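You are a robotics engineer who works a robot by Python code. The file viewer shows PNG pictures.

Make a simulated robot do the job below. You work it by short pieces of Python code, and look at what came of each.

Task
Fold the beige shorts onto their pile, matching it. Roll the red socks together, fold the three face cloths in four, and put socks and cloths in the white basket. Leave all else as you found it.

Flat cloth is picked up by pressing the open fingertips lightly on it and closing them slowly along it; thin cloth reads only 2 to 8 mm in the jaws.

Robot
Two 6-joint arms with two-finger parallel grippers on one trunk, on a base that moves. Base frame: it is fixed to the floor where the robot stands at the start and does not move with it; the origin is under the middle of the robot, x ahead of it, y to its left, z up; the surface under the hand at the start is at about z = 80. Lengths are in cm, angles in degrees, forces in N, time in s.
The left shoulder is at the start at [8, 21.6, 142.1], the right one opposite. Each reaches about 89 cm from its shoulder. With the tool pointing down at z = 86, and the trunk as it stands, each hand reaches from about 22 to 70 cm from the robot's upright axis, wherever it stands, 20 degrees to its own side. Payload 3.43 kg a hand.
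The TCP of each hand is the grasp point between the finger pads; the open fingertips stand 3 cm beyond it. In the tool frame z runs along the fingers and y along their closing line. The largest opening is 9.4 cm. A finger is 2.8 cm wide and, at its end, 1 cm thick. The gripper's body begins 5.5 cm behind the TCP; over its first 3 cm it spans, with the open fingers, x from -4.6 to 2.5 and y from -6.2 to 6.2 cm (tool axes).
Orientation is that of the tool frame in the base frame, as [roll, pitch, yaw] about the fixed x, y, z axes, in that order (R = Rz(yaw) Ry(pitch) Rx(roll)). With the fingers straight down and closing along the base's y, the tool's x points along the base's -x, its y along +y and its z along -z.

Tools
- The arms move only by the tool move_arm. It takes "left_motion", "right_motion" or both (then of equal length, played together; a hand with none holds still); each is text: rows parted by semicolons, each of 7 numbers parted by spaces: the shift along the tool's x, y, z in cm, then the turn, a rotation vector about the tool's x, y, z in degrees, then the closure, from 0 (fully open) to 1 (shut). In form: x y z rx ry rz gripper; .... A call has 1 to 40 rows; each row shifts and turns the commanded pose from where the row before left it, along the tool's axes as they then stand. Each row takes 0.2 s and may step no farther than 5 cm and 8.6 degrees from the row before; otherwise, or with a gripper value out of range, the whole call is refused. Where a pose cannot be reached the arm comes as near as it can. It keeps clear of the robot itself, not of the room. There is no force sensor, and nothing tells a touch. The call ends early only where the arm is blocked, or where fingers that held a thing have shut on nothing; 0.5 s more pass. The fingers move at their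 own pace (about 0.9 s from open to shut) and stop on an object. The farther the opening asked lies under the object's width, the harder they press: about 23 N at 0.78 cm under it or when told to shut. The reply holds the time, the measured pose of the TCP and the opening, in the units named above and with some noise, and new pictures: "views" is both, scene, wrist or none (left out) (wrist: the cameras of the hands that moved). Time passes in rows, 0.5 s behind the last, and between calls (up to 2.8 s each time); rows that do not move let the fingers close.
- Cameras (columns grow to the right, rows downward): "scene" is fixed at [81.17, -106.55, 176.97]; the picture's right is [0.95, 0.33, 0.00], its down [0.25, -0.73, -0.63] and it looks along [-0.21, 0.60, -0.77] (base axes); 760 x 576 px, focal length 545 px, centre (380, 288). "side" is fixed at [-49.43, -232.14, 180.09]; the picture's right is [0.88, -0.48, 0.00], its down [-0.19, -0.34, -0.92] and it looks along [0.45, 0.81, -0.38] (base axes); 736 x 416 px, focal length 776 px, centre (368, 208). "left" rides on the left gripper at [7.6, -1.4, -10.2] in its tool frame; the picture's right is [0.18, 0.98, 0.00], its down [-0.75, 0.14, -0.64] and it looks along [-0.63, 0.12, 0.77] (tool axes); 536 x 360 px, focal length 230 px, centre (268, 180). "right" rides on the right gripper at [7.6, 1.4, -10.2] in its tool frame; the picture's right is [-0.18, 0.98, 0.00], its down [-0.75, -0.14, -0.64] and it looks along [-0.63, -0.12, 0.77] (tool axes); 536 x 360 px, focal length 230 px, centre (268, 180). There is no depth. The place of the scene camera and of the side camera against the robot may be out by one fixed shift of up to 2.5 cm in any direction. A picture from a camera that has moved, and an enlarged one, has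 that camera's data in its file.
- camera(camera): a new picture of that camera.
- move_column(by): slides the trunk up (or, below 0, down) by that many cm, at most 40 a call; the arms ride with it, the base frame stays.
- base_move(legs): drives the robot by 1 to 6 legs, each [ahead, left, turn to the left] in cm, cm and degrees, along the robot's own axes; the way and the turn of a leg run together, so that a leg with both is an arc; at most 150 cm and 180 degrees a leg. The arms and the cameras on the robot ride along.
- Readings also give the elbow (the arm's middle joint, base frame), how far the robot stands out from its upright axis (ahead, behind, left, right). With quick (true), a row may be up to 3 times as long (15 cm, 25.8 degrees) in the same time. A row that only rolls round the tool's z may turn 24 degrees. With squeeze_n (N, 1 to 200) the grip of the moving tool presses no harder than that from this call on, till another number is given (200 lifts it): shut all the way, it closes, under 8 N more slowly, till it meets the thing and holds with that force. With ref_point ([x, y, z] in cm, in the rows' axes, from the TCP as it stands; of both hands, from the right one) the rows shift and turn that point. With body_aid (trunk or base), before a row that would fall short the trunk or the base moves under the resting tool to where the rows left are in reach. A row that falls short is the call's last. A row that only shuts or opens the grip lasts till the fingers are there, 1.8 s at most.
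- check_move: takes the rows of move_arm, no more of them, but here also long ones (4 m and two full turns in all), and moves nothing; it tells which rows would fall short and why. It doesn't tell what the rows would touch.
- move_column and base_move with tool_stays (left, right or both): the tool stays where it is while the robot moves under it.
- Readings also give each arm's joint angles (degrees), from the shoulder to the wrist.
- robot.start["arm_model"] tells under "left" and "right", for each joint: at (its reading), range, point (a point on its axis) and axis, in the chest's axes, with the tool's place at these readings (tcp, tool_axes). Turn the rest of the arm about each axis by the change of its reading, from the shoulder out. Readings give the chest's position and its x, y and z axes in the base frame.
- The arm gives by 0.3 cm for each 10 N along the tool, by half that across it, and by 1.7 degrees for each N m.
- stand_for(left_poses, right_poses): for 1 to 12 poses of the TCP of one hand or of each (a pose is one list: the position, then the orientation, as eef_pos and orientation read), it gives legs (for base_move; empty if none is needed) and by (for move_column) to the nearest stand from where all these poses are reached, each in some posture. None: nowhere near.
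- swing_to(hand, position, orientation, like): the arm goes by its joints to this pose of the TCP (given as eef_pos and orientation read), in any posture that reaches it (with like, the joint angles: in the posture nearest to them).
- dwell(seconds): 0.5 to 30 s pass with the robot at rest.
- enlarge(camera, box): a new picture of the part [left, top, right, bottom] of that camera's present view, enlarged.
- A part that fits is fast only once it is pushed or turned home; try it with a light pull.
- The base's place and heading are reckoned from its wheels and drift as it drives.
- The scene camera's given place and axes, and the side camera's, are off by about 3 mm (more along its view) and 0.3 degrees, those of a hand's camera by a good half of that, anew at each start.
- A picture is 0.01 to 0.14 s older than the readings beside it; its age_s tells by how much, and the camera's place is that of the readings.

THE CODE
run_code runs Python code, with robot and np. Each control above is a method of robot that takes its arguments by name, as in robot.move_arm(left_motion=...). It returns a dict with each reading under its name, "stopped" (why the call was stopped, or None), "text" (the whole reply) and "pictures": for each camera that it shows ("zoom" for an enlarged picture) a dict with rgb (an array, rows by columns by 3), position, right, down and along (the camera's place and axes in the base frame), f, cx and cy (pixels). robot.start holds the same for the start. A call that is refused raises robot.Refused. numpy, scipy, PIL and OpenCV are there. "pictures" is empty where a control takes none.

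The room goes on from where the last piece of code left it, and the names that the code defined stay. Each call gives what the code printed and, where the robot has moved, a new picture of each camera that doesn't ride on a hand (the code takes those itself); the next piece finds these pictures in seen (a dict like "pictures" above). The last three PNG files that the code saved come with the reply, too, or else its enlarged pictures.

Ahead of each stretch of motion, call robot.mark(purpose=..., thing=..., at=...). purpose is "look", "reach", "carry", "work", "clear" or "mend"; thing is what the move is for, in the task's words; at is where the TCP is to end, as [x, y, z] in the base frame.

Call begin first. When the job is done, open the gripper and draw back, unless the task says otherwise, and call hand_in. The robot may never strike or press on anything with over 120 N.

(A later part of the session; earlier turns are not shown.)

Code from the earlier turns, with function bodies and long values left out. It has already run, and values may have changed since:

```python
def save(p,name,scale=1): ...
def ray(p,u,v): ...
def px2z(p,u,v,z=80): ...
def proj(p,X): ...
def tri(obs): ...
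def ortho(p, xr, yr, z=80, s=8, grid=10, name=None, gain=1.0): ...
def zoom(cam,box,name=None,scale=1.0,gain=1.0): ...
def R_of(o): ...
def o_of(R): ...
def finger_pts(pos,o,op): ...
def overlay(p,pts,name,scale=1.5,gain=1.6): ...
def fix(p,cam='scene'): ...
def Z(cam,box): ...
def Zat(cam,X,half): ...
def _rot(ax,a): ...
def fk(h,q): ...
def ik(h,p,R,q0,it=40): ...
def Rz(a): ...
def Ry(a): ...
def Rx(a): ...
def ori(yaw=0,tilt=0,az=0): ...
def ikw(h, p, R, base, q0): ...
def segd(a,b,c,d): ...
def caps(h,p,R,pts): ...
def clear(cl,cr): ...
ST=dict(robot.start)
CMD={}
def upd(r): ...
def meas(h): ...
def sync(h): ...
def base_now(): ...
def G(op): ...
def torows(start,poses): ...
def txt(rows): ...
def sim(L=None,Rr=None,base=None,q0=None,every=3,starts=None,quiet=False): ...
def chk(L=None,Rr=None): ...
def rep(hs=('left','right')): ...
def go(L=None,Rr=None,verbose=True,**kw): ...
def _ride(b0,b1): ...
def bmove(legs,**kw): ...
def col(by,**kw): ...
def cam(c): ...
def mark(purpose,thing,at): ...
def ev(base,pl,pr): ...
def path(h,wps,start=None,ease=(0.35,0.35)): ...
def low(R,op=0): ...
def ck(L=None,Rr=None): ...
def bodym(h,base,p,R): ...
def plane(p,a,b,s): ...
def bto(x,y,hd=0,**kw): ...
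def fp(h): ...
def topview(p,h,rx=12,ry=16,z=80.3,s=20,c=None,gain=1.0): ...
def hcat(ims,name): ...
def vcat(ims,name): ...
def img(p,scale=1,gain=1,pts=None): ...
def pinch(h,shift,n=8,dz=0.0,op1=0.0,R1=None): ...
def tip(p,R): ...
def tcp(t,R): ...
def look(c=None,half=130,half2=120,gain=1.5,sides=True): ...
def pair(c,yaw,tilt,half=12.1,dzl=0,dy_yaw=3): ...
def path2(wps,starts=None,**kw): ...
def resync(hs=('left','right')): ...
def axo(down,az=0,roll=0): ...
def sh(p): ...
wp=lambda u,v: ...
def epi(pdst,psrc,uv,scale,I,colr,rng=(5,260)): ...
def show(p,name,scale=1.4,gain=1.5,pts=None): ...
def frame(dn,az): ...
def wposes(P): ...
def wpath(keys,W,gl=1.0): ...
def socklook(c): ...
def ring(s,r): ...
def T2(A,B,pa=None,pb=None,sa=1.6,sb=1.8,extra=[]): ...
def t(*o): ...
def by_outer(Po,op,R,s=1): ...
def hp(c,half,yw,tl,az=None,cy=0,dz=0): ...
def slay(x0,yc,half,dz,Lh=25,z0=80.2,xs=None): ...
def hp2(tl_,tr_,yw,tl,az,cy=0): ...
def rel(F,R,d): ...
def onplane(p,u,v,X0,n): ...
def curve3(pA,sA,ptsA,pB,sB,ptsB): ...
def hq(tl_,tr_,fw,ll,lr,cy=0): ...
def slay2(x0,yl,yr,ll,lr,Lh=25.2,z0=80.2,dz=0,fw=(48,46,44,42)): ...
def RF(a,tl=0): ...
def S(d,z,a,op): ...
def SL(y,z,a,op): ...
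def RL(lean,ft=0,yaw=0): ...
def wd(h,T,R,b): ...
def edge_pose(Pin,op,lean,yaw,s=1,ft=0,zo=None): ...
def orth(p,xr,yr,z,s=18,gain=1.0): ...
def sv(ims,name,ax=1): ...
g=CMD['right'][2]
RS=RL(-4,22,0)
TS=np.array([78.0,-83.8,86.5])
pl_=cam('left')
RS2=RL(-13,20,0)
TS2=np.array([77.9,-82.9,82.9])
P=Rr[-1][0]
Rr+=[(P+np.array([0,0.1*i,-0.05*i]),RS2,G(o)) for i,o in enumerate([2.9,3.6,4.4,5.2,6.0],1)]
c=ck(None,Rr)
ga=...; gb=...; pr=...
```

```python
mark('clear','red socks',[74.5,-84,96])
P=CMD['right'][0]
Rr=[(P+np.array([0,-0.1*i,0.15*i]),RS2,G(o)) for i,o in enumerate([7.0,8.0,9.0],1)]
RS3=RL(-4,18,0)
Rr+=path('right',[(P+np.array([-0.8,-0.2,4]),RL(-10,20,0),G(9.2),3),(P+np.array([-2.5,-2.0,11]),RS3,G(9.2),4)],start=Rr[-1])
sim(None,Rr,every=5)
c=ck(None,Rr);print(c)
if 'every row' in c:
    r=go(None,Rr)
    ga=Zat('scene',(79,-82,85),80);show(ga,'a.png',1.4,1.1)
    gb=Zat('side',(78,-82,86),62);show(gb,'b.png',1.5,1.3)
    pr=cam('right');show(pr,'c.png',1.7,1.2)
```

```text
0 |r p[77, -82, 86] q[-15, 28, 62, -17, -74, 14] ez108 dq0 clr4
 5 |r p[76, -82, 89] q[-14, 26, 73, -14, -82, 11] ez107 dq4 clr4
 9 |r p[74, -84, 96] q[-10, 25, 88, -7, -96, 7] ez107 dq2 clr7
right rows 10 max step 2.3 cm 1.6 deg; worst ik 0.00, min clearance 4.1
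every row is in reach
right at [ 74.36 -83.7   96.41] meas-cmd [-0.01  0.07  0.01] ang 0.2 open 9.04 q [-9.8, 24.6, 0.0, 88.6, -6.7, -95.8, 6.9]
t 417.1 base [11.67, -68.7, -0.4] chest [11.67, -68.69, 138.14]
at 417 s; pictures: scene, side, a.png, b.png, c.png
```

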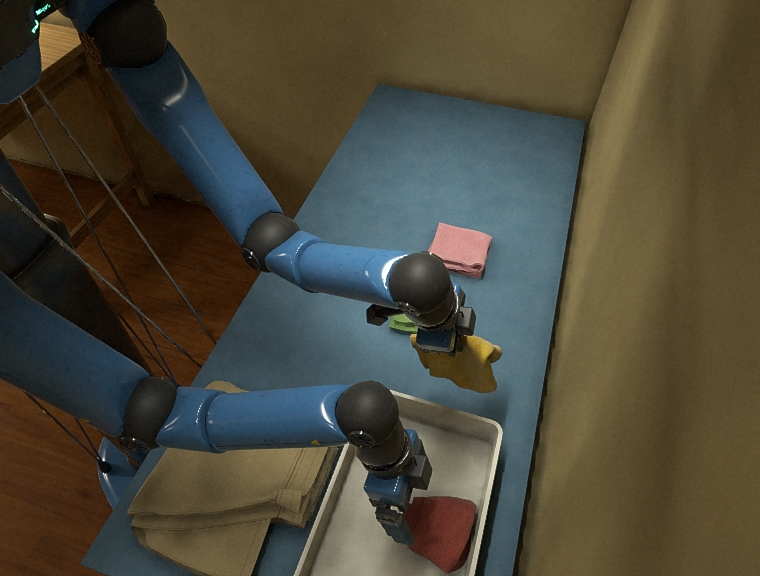

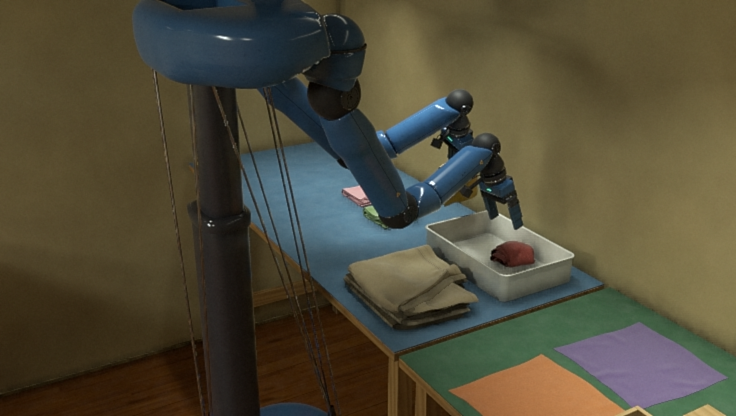

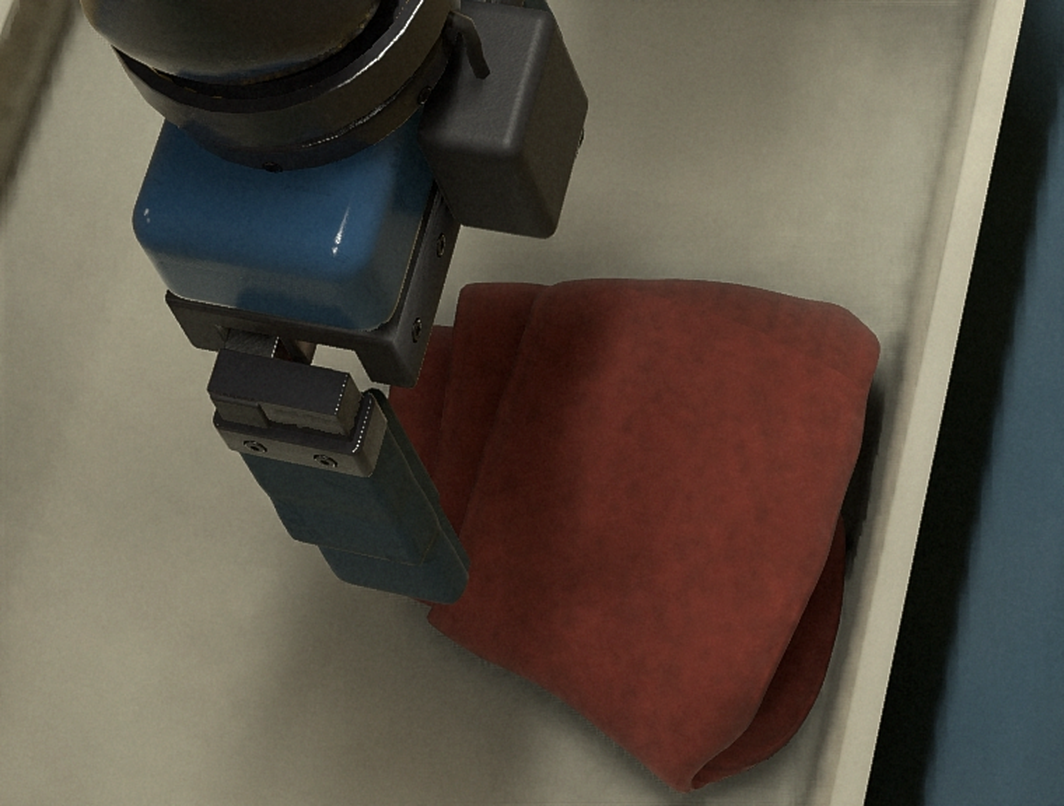

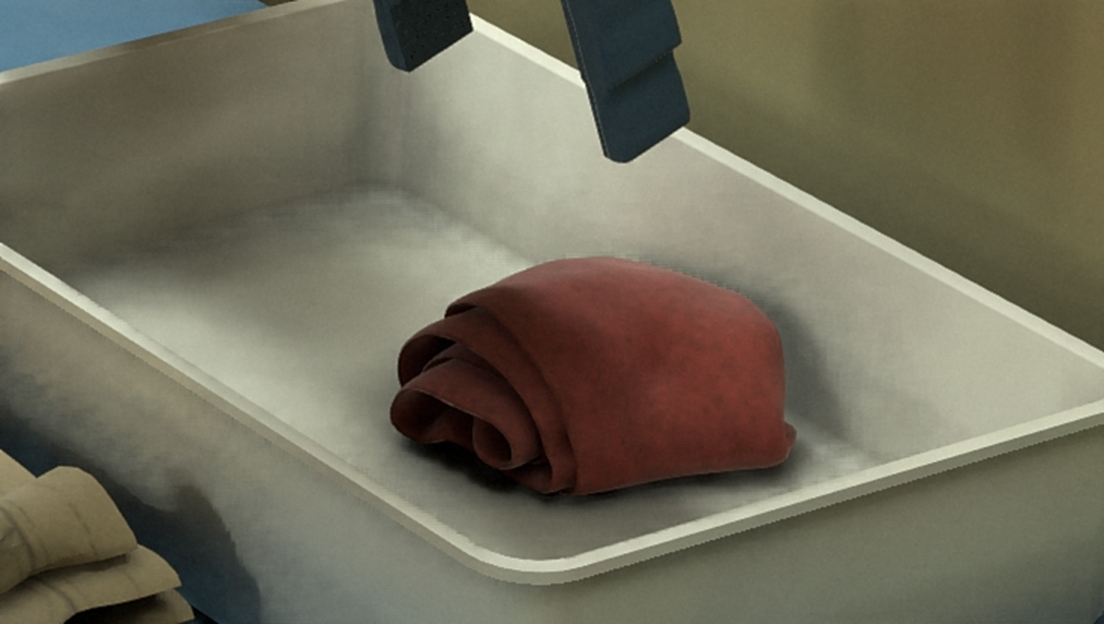

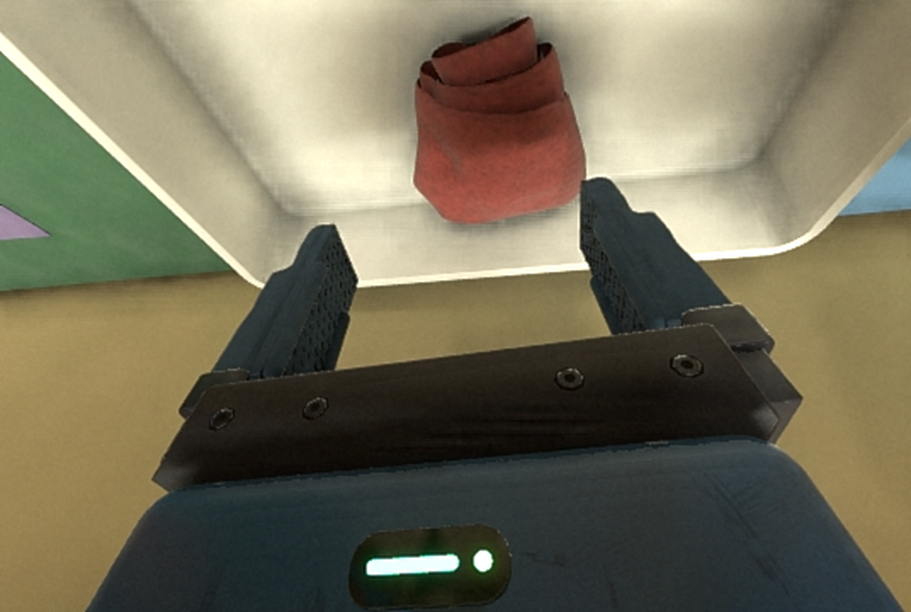

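```python
sv([orth(sh(ga),(66,88),(-95,-72),82.5,25,1.1),orth(pr,(66,88),(-95,-72),82.5,25,1.1)],'a.png')
RP=Rz(18)@ori(0,16,0)
Rr=path('right',[(np.array([66,-113,104.]),RP,G(9.2),12)])
R3=RL(18,13,1)
T3=np.array([72.3,-68.0,102.3])
pl,Rl,gl=CMD['left']
L=[(pl,Rl,1.0)]*3+path('left',[(tcp(T3,R3),R3,1.0,9)])
sim(L,Rr,every=4)
print(ck(L,Rr))
b=list(base_now());
for cz in (130,128):
  b[3]=cz
  for T,R in [((71.5,-68.5,91),RL(18,10,2)),((71,-73,86),RL(20,7,4)),((71,-76,82),RL(22,5,4)),((71,-76,82),RL(20,8,7)),((71,-79.5,82.5),RL(12,8,4))]:
    q,e,_=ikw('left',tcp(T,R),R,tuple(b),np.array(ST['left_joint angles'],float));print(cz,T,round(wd('left',T,R,b),1),round(e,1),np.round(q))
```

```text
0 |l p[74, -61, 105] q[-22, 37, 83, -24, -113, 14] ez111 dq0 |r p[74, -85, 97] q[-8, 24, 90, -5, -97, 4] ez107 dq3 clr8
 4 |l p[74, -62, 105] q[-23, 37, 83, -24, -113, 14] ez111 dq1 |r p[71, -95, 99] q[6, 21, 100, 2, -104, -13] ez106 dq5 clr17
 8 |l p[72, -67, 105] q[-28, 38, 82, -24, -114, 17] ez112 dq1 |r p[68, -107, 103] q[23, 24, 102, 10, -112, -32] ez107 dq4 clr25
11 |l p[72, -69, 105] q[-30, 38, 80, -24, -115, 18] ez112 dq0 |r p[66, -113, 104] q[30, 28, 99, 13, -115, -42] ez108 dq3 clr26
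left rows 12 max step 1.2 cm 0.4 deg; right rows 12 max step 3.4 cm 1.5 deg; worst ik 0.13, min clearance 7.8
every row is in reach
130 (71.5, -68.5, 91) 58.5 0.0 [ -30.   38.    0.   76.  -22. -113.   22.]
130 (71, -73, 86) 63.7 0.0 [ -34.   43.    0.   56.  -21. -106.   33.]
130 (71, -76, 82) 67.9 0.0 [-37.  54.   0.  28. -20. -93.  41.]
130 (71, -76, 82) 66.9 0.0 [-37.  49.   0.  38. -20. -95.  42.]
130 (71, -79.5, 82.5) 66.0 0.0 [-37.  47.   0.  44. -14. -93.  40.]
128 (71.5, -68.5, 91) 57.9 0.5 [ -30.   39.    0.   77.  -23. -115.   21.]
128 (71, -73, 86) 63.0 0.0 [ -34.   44.    0.   59.  -21. -109.   32.]
128 (71, -76, 82) 67.1 0.0 [-37.  52.   0.  36. -20. -98.  39.]
128 (71, -76, 82) 66.1 0.0 [-37.  48.   0.  43. -20. -99.  41.]
128 (71, -79.5, 82.5) 65.3 0.0 [-37.  47.   0.  48. -14. -97.  39.]
at 417 s; pictures: scene, side, a.png
```

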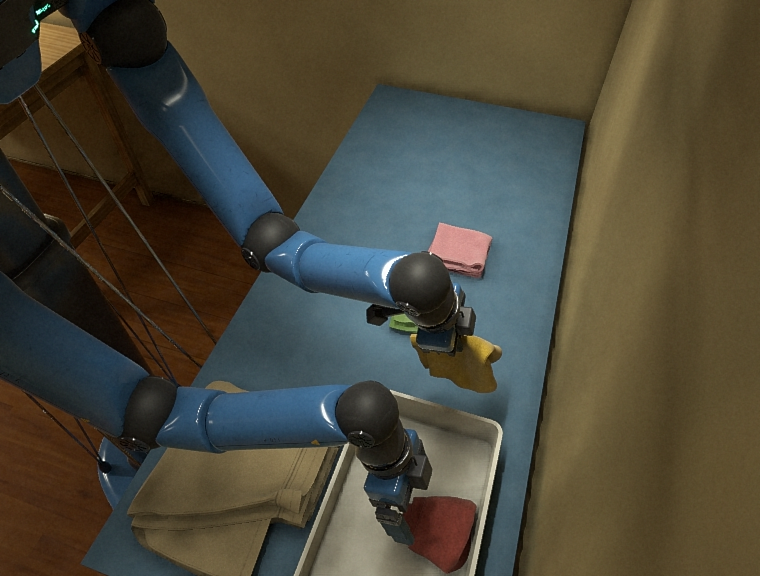

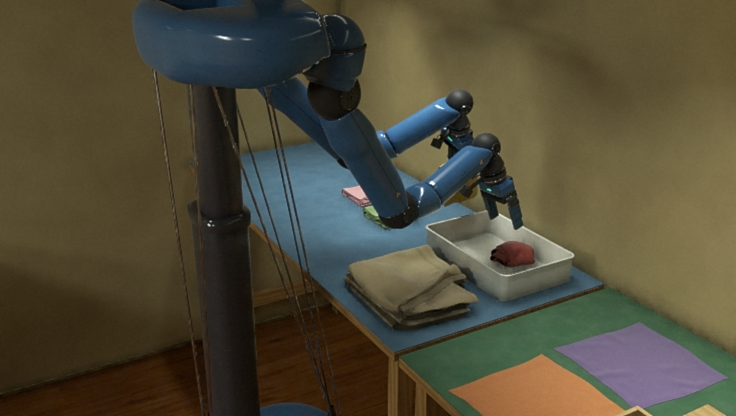

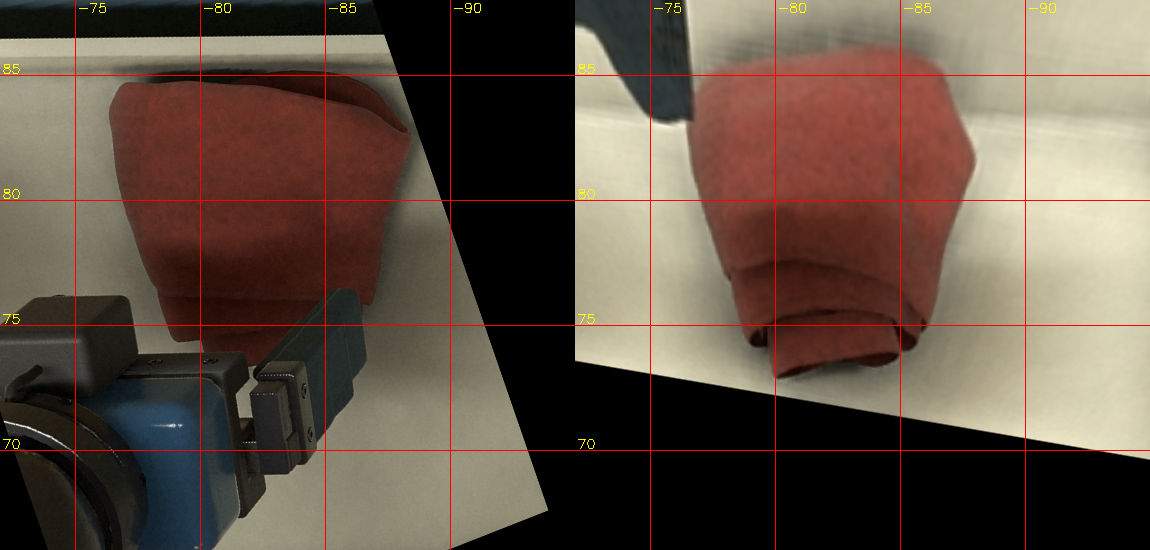

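```python
RP=Rz(16)@ori(0,22,0)
Rr=path('right',[(np.array([67,-113,104.5]),RP,G(9.2),12)])
R3=RL(17,14,1)
T3=np.array([72.5,-68.3,102.3])
L=[(pl,Rl,1.0)]*3+path('left',[(tcp(T3,R3),R3,1.0,9)])
sim(L,Rr,every=11)
c=ck(L,Rr);print(c)
if 'every row' in c:
    mark('carry','yellow face cloth',tcp(T3,R3).round(1).tolist())
    r=go(L,Rr)
    ga=Zat('scene',(74,-70,90),130);show(ga,'a.png',1.4,1.1)
    gb=Zat('side',(74,-72,92),70);show(gb,'b.png',1.5,1.3)
    pr=cam('right');pl_=cam('left');hcat([img(pr,1.5,1.1),img(pl_,1.5,1.0)],'c.png')
```

```text
0 |l p[74, -61, 105] q[-22, 37, 83, -24, -113, 14] ez111 dq0 |r p[74, -85, 97] q[-8, 24, 90, -5, -96, 4] ez107 dq3 clr8
11 |l p[72, -69, 105] q[-30, 38, 81, -24, -114, 19] ez112 dq0 |r p[67, -113, 104] q[31, 27, 100, 17, -111, -39] ez107 dq2 clr26
left rows 12 max step 1.3 cm 0.4 deg; right rows 12 max step 3.4 cm 1.4 deg; worst ik 0.01, min clearance 7.8
every row is in reach
left at [ 71.8  -69.15 105.06] meas-cmd [ 0.01  0.01 -0.02] ang 0.3 open 1.05 q [-30.2, 38.0, 0.0, 81.1, -23.8, -113.8, 18.6]
right at [  67.02 -113.01  104.51] meas-cmd [ 0.02 -0.01  0.01] ang 0.0 open 9.04 q [31.3, 26.7, 0.0, 100.3, 17.3, -110.8, -39.2]
t 420.0 base [11.66, -68.7, -0.4] chest [11.69, -68.72, 138.13]
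at 421 s; pictures: scene, side, a.png, b.png, c.png
```

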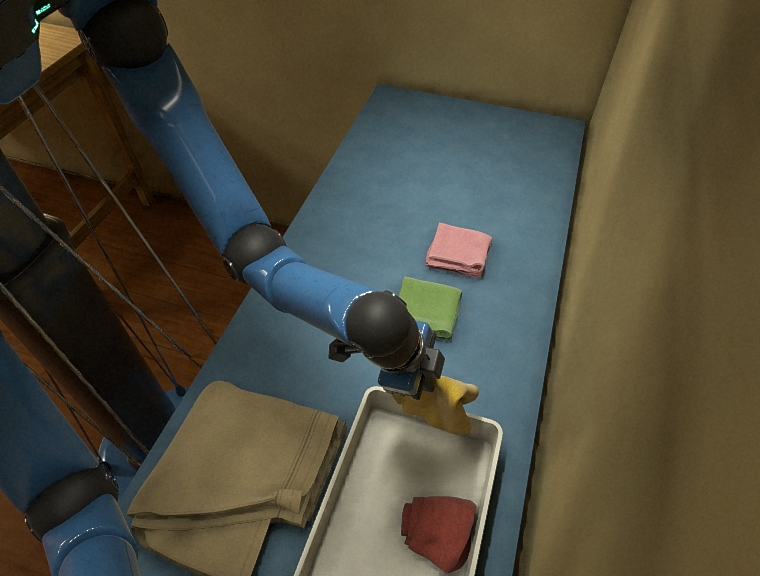

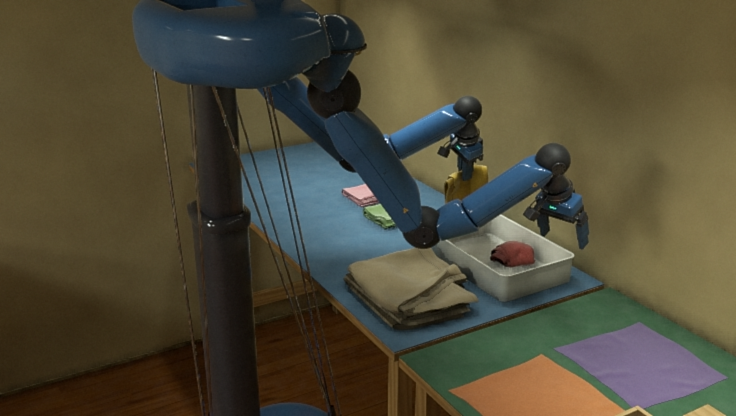

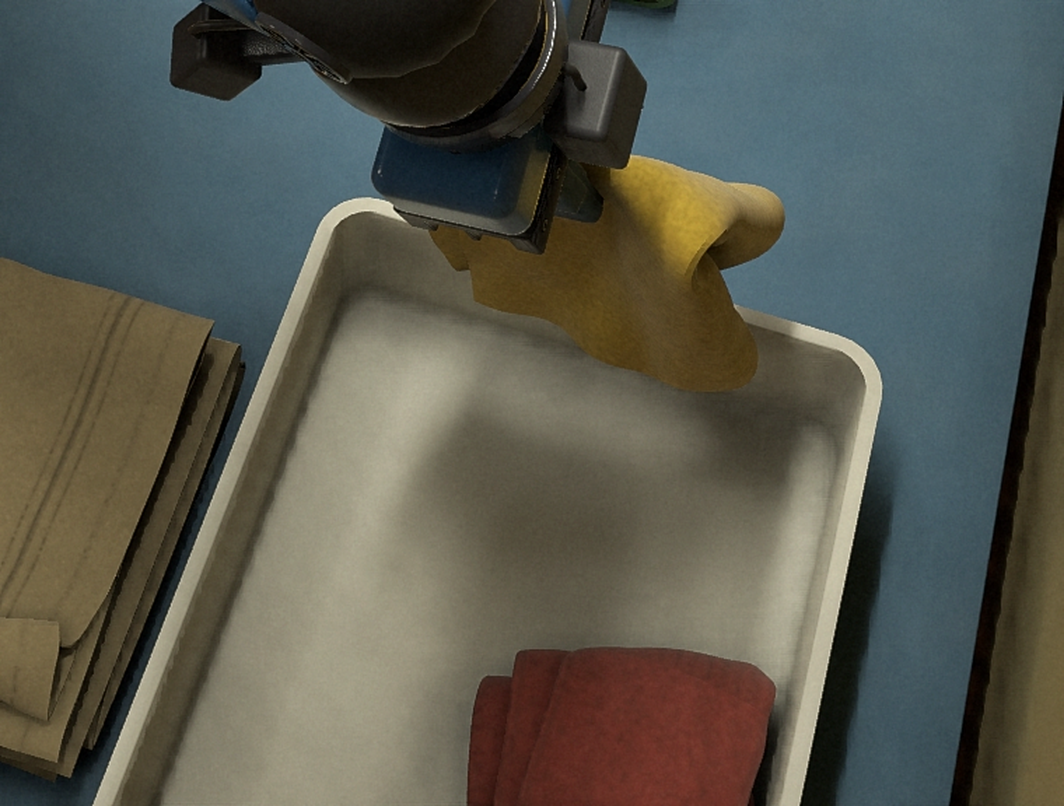

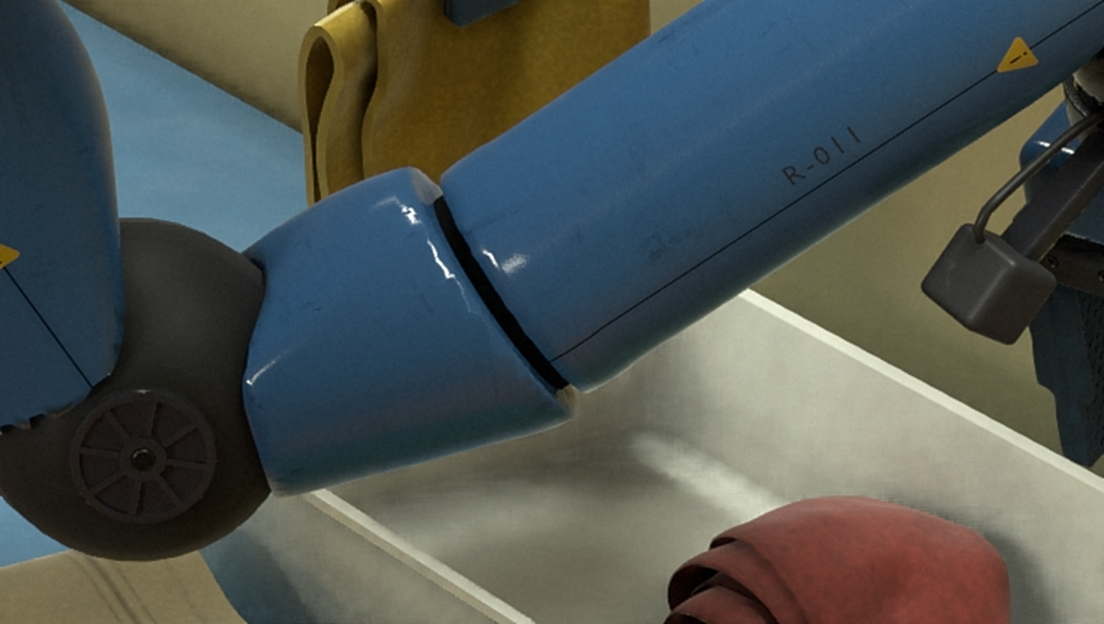

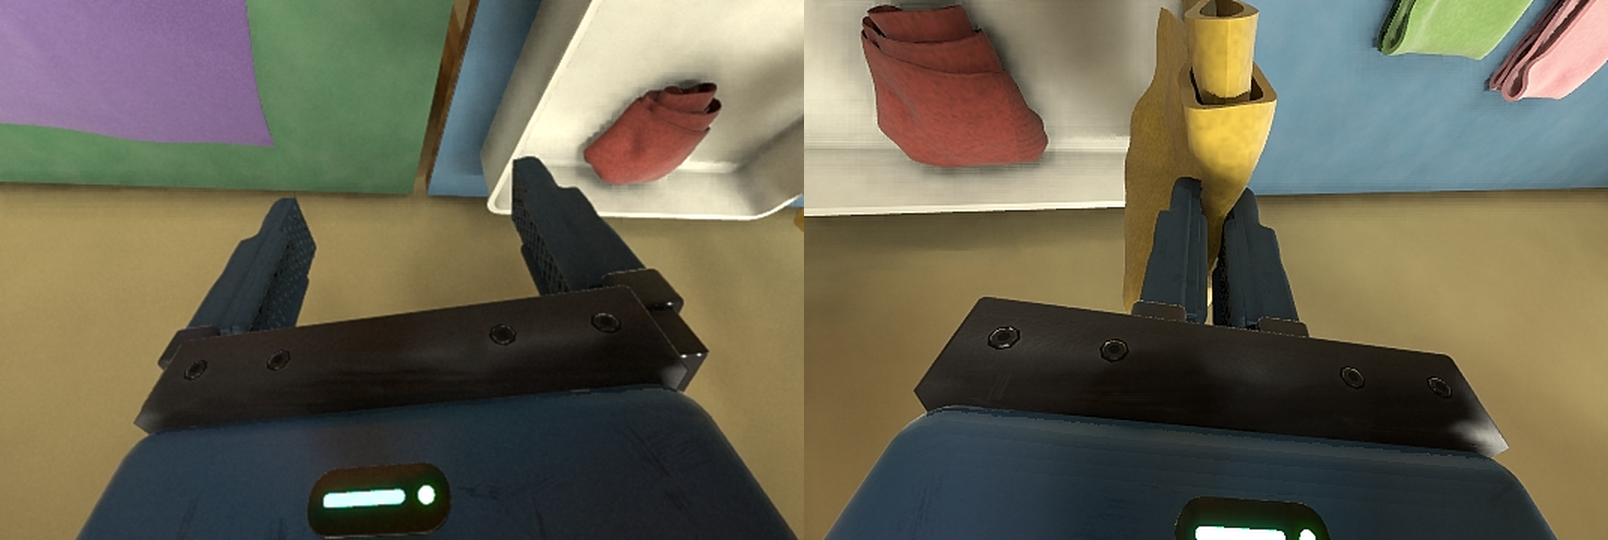

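```python
s=1.4
for nm,(u,v) in {'splay corner':(765,190),'splay2':(783,220),'bottom far':(745,385),'bottom near':(478,302),'inner near':(460,268)}.items():
    print(nm,[(z,np.round(px2z(sh(ga),u/s,v/s,z)[:2],1).tolist()) for z in (91,93,95,98)])
print(ST['right_elbow'],ST['left_elbow'])
gb=Zat('side',(74,-68,99),62);show(gb,'b.png',1.5,1.3)
```

```text
splay corner [(91, [79.2, -59.7]), (93, [79.2, -60.9]), (95, [79.2, -62.1]), (98, [79.2, -63.9])]
splay2 [(91, [80.2, -60.9]), (93, [80.2, -62.0]), (95, [80.1, -63.2]), (98, [80.1, -64.9])]
bottom far [(91, [80.4, -68.7]), (93, [80.3, -69.6]), (95, [80.3, -70.6]), (98, [80.3, -72.1])]
bottom near [(91, [69.1, -68.7]), (93, [69.3, -69.7]), (95, [69.6, -70.7]), (98, [69.9, -72.1])]
inner near [(91, [67.9, -67.5]), (93, [68.2, -68.5]), (95, [68.5, -69.5]), (98, [68.9, -71.0])]
[36.1, -100.6, 107.4] [41.5, -60.0, 111.9]
at 421 s; pictures: b.png
```

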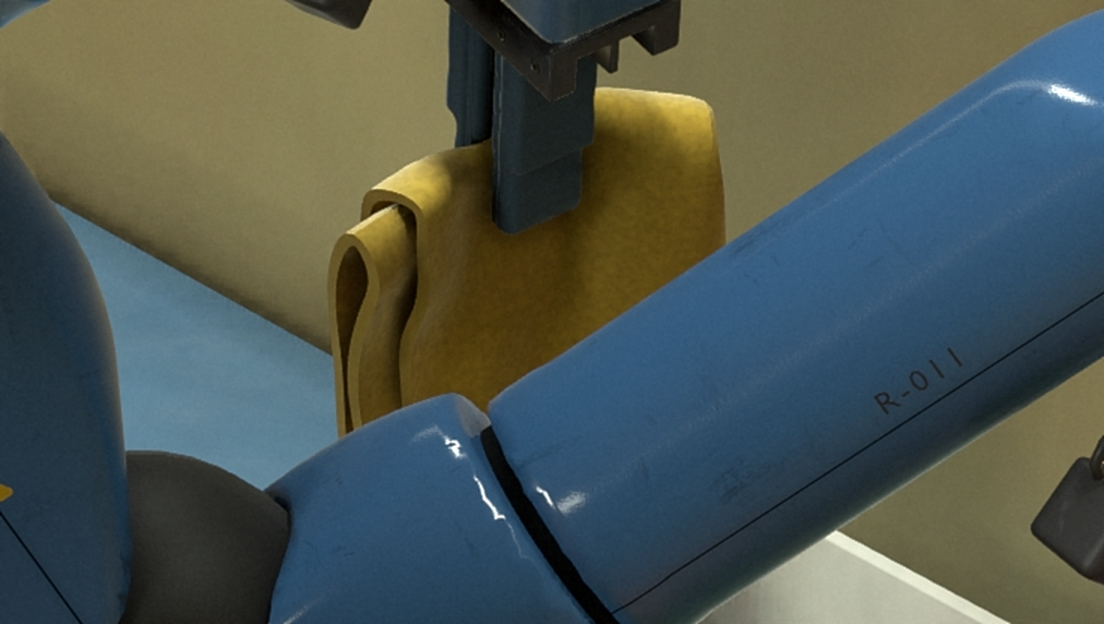

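```python
R3=RL(15,14,0)
T3=np.array([72.5,-73.0,102.3])
L=path('left',[(tcp(T3,R3),R3,1.0,6)])
c=ck(L,None);print(c)
if 'every row' in c:
    mark('carry','yellow face cloth',(tcp(T3,R3)-np.array([0,0,8.7])).round(1).tolist())
    r=go(L,None)
    ga=Zat('scene',(74,-70,90),130)
    r=col(-8.7)
    print(ST['right_elbow'],ST['left_elbow'],CMD['left'][0],CMD['right'][0])
    ga2=Zat('scene',(74,-70,88),110);show(ga2,'a.png',1.4,1.1)
    gb=Zat('side',(74,-72,88),70);show(gb,'b.png',1.5,1.3)
    pr=cam('right');pl_=cam('left');hcat([img(pr,1.5,1.1),img(pl_,1.5,1.0)],'c.png')
```

```text
every row is in reach
left at [ 71.76 -73.77 105.1 ] meas-cmd [-0.01 -0.02 -0.01] ang 0.2 open 1.05 q [-33.7, 41.2, 0.0, 75.5, -21.9, -111.6, 23.1]
t 422.7 base [11.67, -68.7, -0.4] chest [11.67, -68.7, 138.14]
left at [ 71.78 -73.8   96.52] meas-cmd [0. 0. 0.] ang 0.0 open 1.05 q [-33.7, 41.3, 0.0, 75.5, -21.9, -111.6, 23.1]
right at [  66.99 -113.01   95.86] meas-cmd [0. 0. 0.] ang 0.0 open 9.04 q [31.3, 26.6, 0.0, 100.4, 17.2, -110.8, -39.2]
t 424.4 base [11.67, -68.7, -0.4] chest [11.64, -68.7, 129.46]
[36.1, -100.6, 98.7] [41.9, -62.2, 104.7] [ 71.78 -73.8   96.52] [  66.99 -113.01   95.86]
at 426 s; pictures: scene, side, a.png, b.png, c.png
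```

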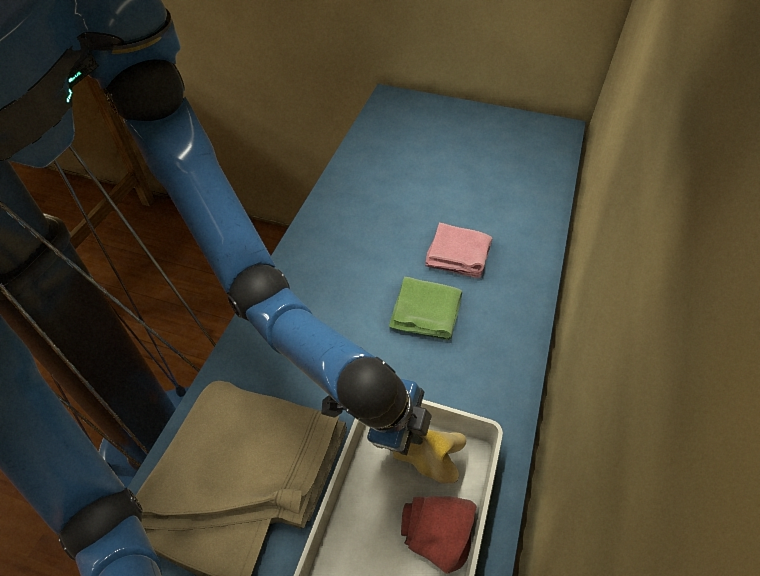

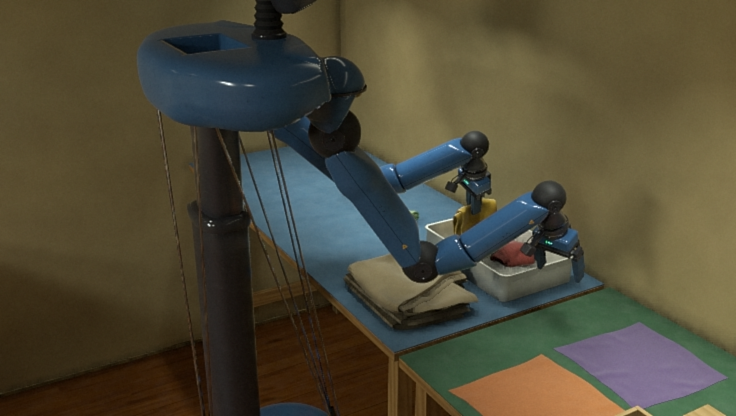

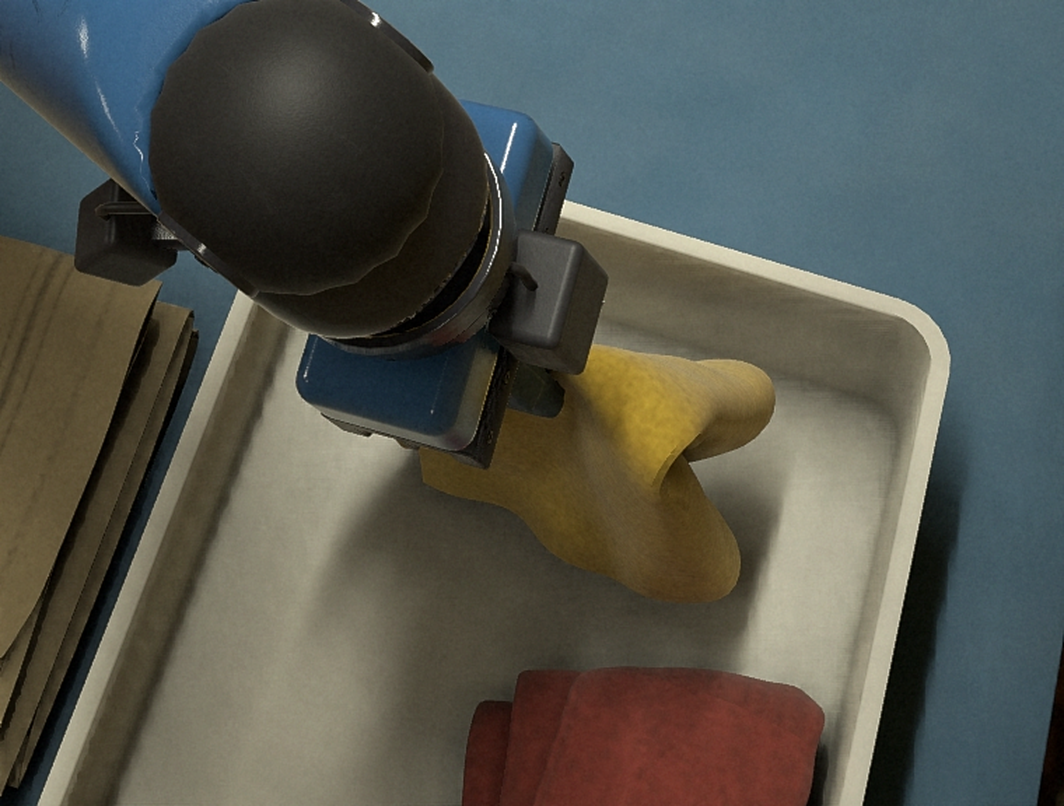

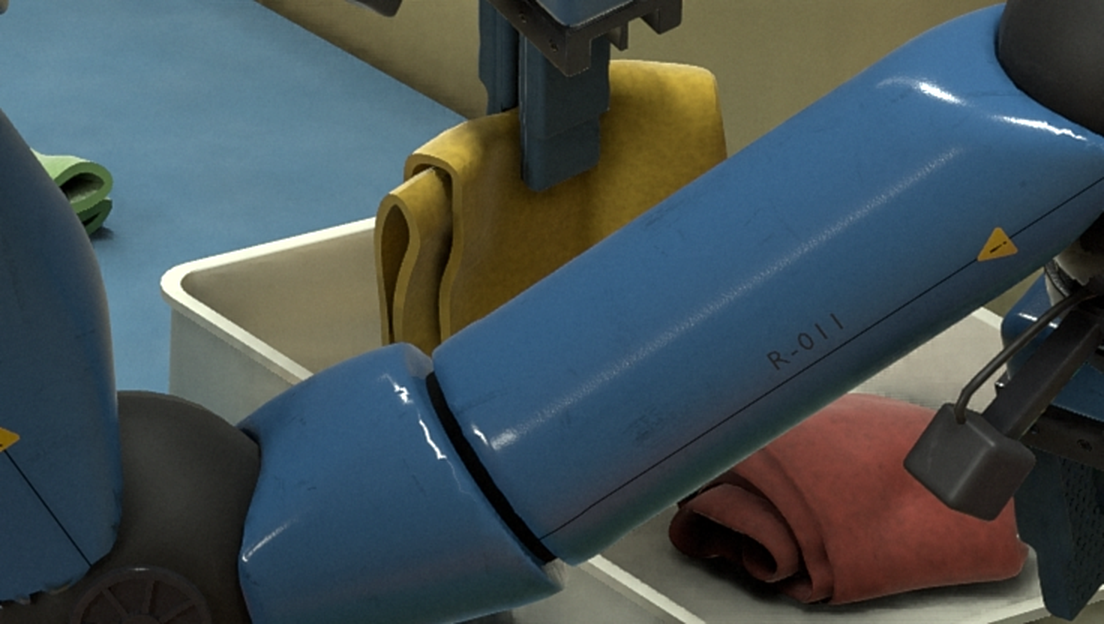

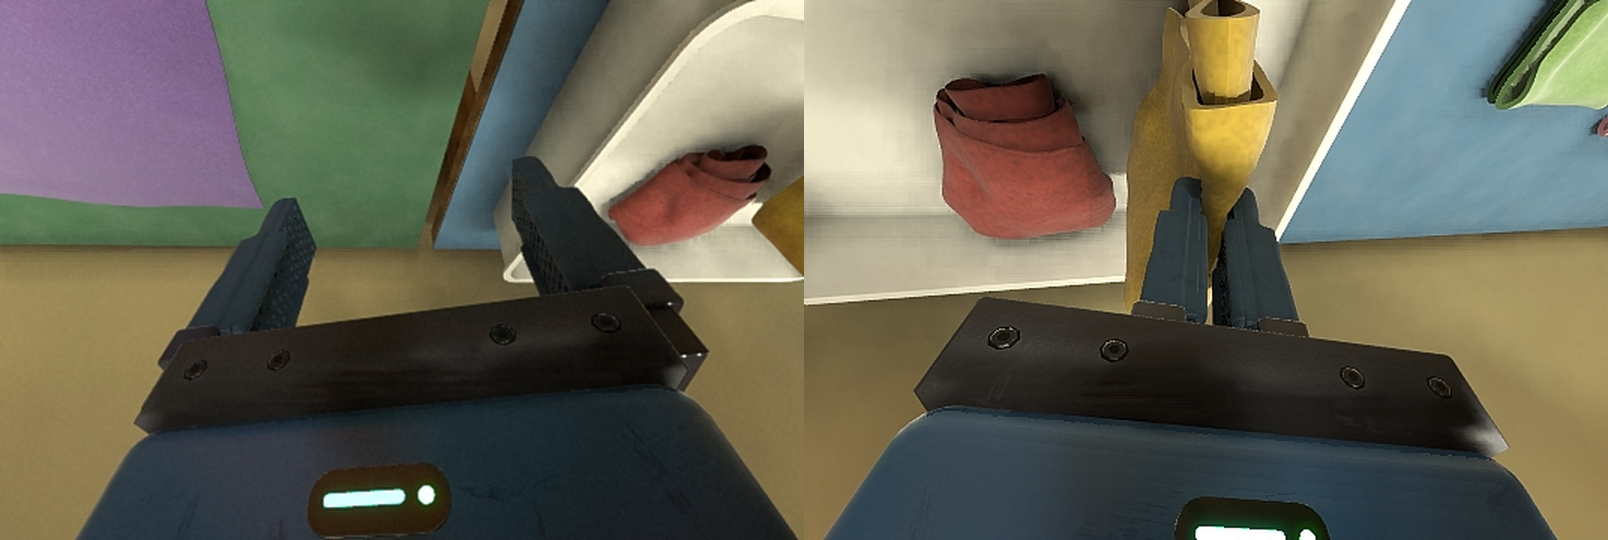

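```python
def W(T,lean,ft,yaw,n,g=1.0):
    R=RL(lean,ft,yaw);return (tcp(T,R),R,g,n)
L=path('left',[W((71.9,-67.0,92.6),16,14,2,7)])
L+=path('left',[W((71.6,-70.0,90.6),19,12,3,4),W((71.3,-72.6,87.6),21,10,4,4)],start=L[-1])
sim(L,None,every=4)
c=ck(L,None);print(c)
if 'every row' in c:
    mark('carry','yellow face cloth',[70.6,-77,85])
    r=go(L,None)
    ga2=Zat('scene',(74,-70,86),100);show(ga2,'a.png',1.4,1.1)
    gb=Zat('side',(74,-72,86),62);show(gb,'b.png',1.5,1.3)
    pr=cam('right');pl_=cam('left');hcat([img(pr,1.5,1.1),img(pl_,1.5,1.0)],'c.png')
```

```text
0 |l p[72, -73, 96] q[-33, 41, 76, -22, -112, 23] ez104 dq1 clr24
 4 |l p[71, -69, 96] q[-30, 37, 82, -22, -113, 20] ez103 dq1 clr26
 8 |l p[71, -69, 95] q[-31, 37, 80, -24, -113, 21] ez103 dq2 clr26
12 |l p[71, -73, 92] q[-34, 40, 68, -24, -110, 28] ez104 dq3 clr23
14 |l p[71, -74, 90] q[-35, 42, 62, -24, -108, 31] ez105 dq3 clr22
left rows 15 max step 1.2 cm 1.0 deg; worst ik 0.01, min clearance 21.6
every row is in reach
left at [ 70.88 -73.71  90.2 ] meas-cmd [ 0.03 -0.02 -0.16] ang 0.3 open 1.05 q [-34.8, 42.3, 0.0, 61.5, -23.5, -107.8, 30.9]
t 430.7 base [11.67, -68.7, -0.4] chest [11.67, -68.73, 129.46]
at 431 s; pictures: scene, side, a.png, b.png, c.png
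```

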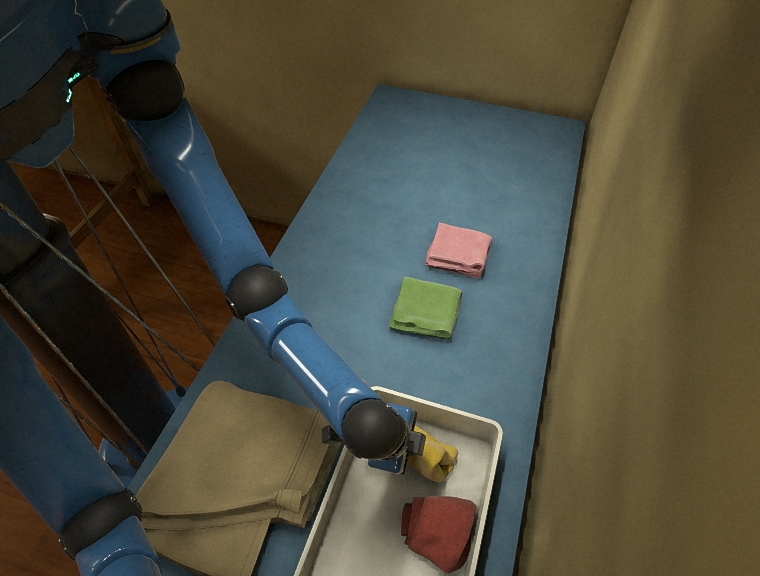

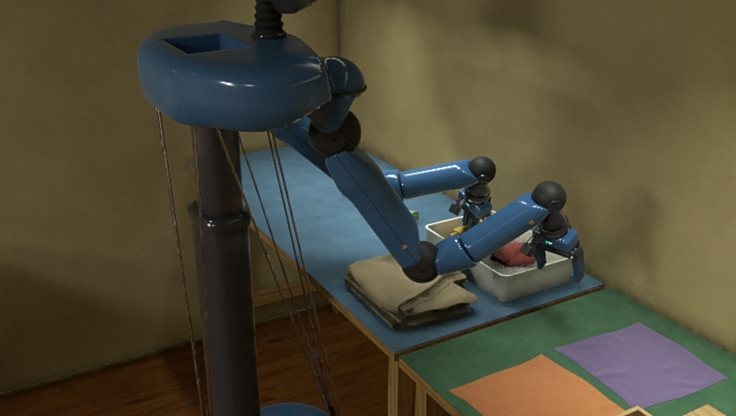

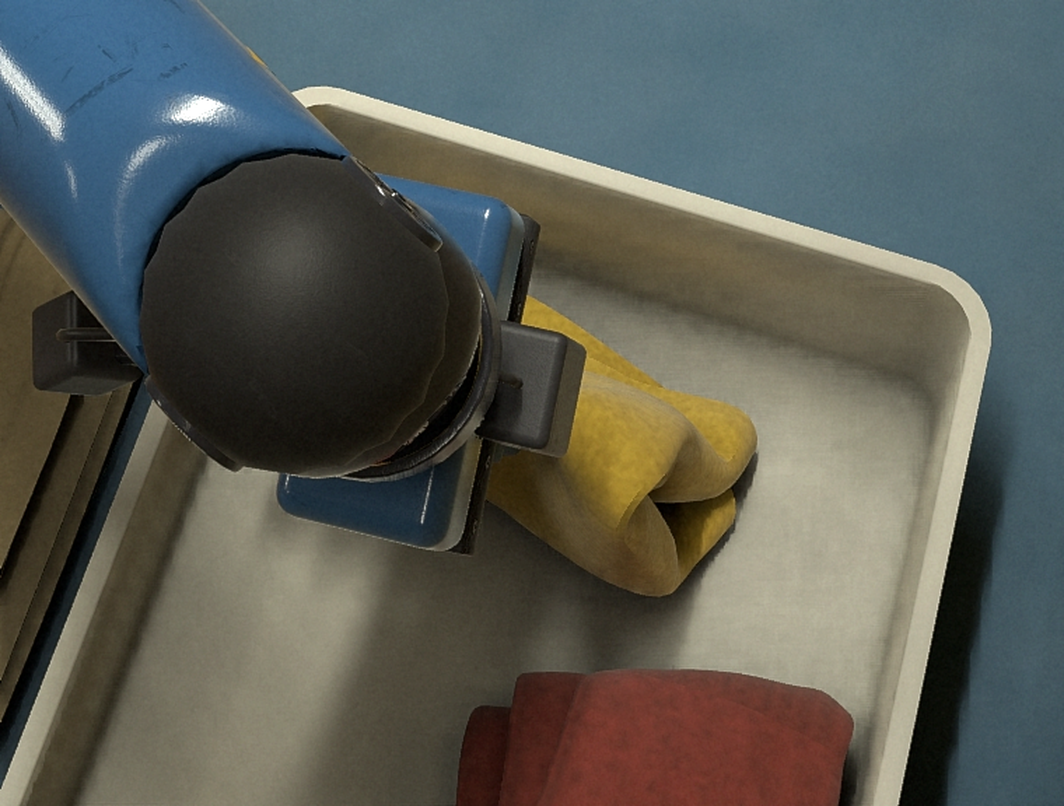

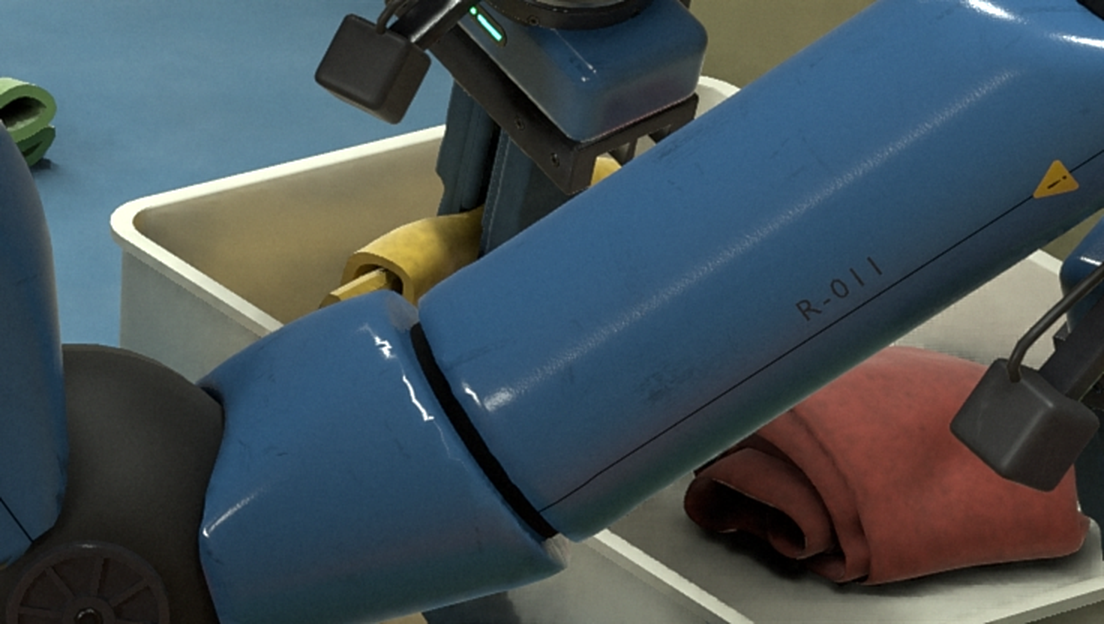

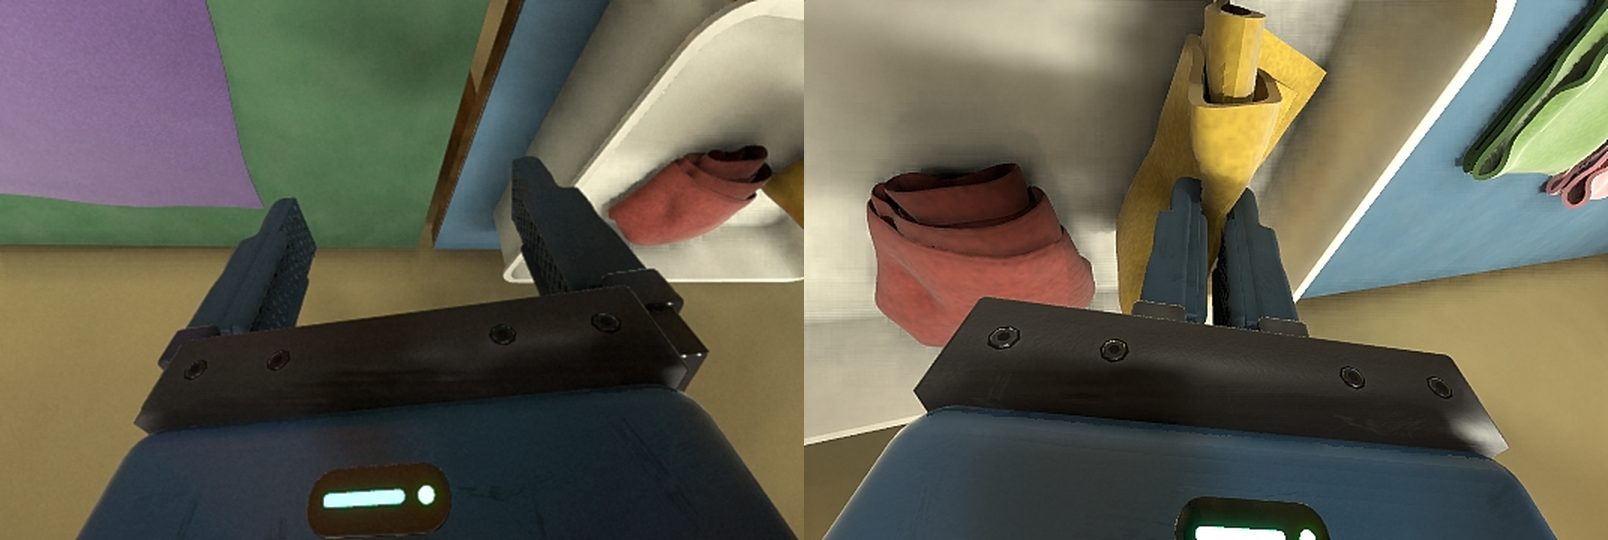

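```python
s=1.4
for nm,(u,v) in {'edge mid':(530,297),'edge far':(662,387),'top far':(745,420),'bot far':(733,500),'knee':(665,595)}.items():
    print(nm,[(z,np.round(px2z(sh(ga2),u/s,v/s,z)[:2],1).tolist()) for z in (81,82,84)])
for nm,(u,v) in {'corner':(1326-804,72),'c2':(1268-804,30)}.items():
    print(nm,[(z,np.round(px2z(pl_,u/1.5,v/1.5,z)[:2],1).tolist()) for z in (81,82,84)])
for T,le,ft,yw in [((71,-76,82.4),21,8,9),((71,-76.3,82.2),22,8,10),((70.8,-76,82.2),24,10,11)]:
    R=RL(le,ft,yw);print(wd('left',T,R,base_now()),tcp(T,R)[2]-low(R,1.1),tcp(T,R)[2]-low(R,4))
```

```text
edge mid [(81, [70.9, -65.9]), (82, [71.0, -66.3]), (84, [71.1, -67.3])]
edge far [(81, [76.1, -67.6]), (82, [76.1, -68.0]), (84, [76.2, -68.9])]
top far [(81, [79.1, -67.8]), (82, [79.1, -68.2]), (84, [79.1, -69.1])]
bot far [(81, [79.4, -70.6]), (82, [79.4, -71.0]), (84, [79.4, -71.9])]
knee [(81, [78.1, -74.4]), (82, [78.1, -74.8]), (84, [78.1, -75.6])]
corner [(81, [67.0, -64.2]), (82, [66.7, -65.1]), (84, [66.1, -66.8])]
c2 [(81, [65.7, -68.6]), (82, [65.5, -69.2]), (84, [65.0, -70.4])]
67.06516189664242 81.7864663176107 81.26683279077002
67.75421226636409 81.565246970319 81.02206740986591
67.73113353985 81.48698013665081 80.8972120041909
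at 431 s; pictures: none, as the robot has not moved
```

```python
L=path('left',[W((70.9,-74.6,84.6),21,8,7,4),W((70.5,-75.5,82.3),21,7,9,4)])
sim(L,None,every=4)
c=ck(L,None);print(c)
if 'every row' in c:
    r=go(L,None)
    ga2=Zat('scene',(73,-72,84),90);show(ga2,'a.png',1.4,1.1)
    gb=Zat('side',(74,-72,86),62);show(gb,'b.png',1.5,1.3)
    pr=cam('right');pl_=cam('left');hcat([img(pr,1.5,1.1),img(pl_,1.5,1.0)],'c.png')
```

```text
0 |l p[71, -74, 90] q[-35, 43, 60, -23, -107, 32] ez105 dq2 clr21
 4 |l p[71, -76, 87] q[-36, 47, 46, -21, -102, 40] ez108 dq3 clr19
 7 |l p[70, -77, 85] q[-37, 49, 39, -20, -98, 43] ez109 dq2 clr18
left rows 8 max step 1.1 cm 1.0 deg; worst ik 0.00, min clearance 18.2
every row is in reach
left at [ 70.27 -76.65  85.06] meas-cmd [-0.04 -0.04 -0.02] ang 0.1 open 1.05 q [-36.6, 49.3, 0.0, 39.0, -19.8, -98.3, 43.4]
t 432.7 base [11.67, -68.7, -0.4] chest [11.63, -68.71, 129.46]
at 433 s; pictures: scene, side, a.png, b.png, c.png
```

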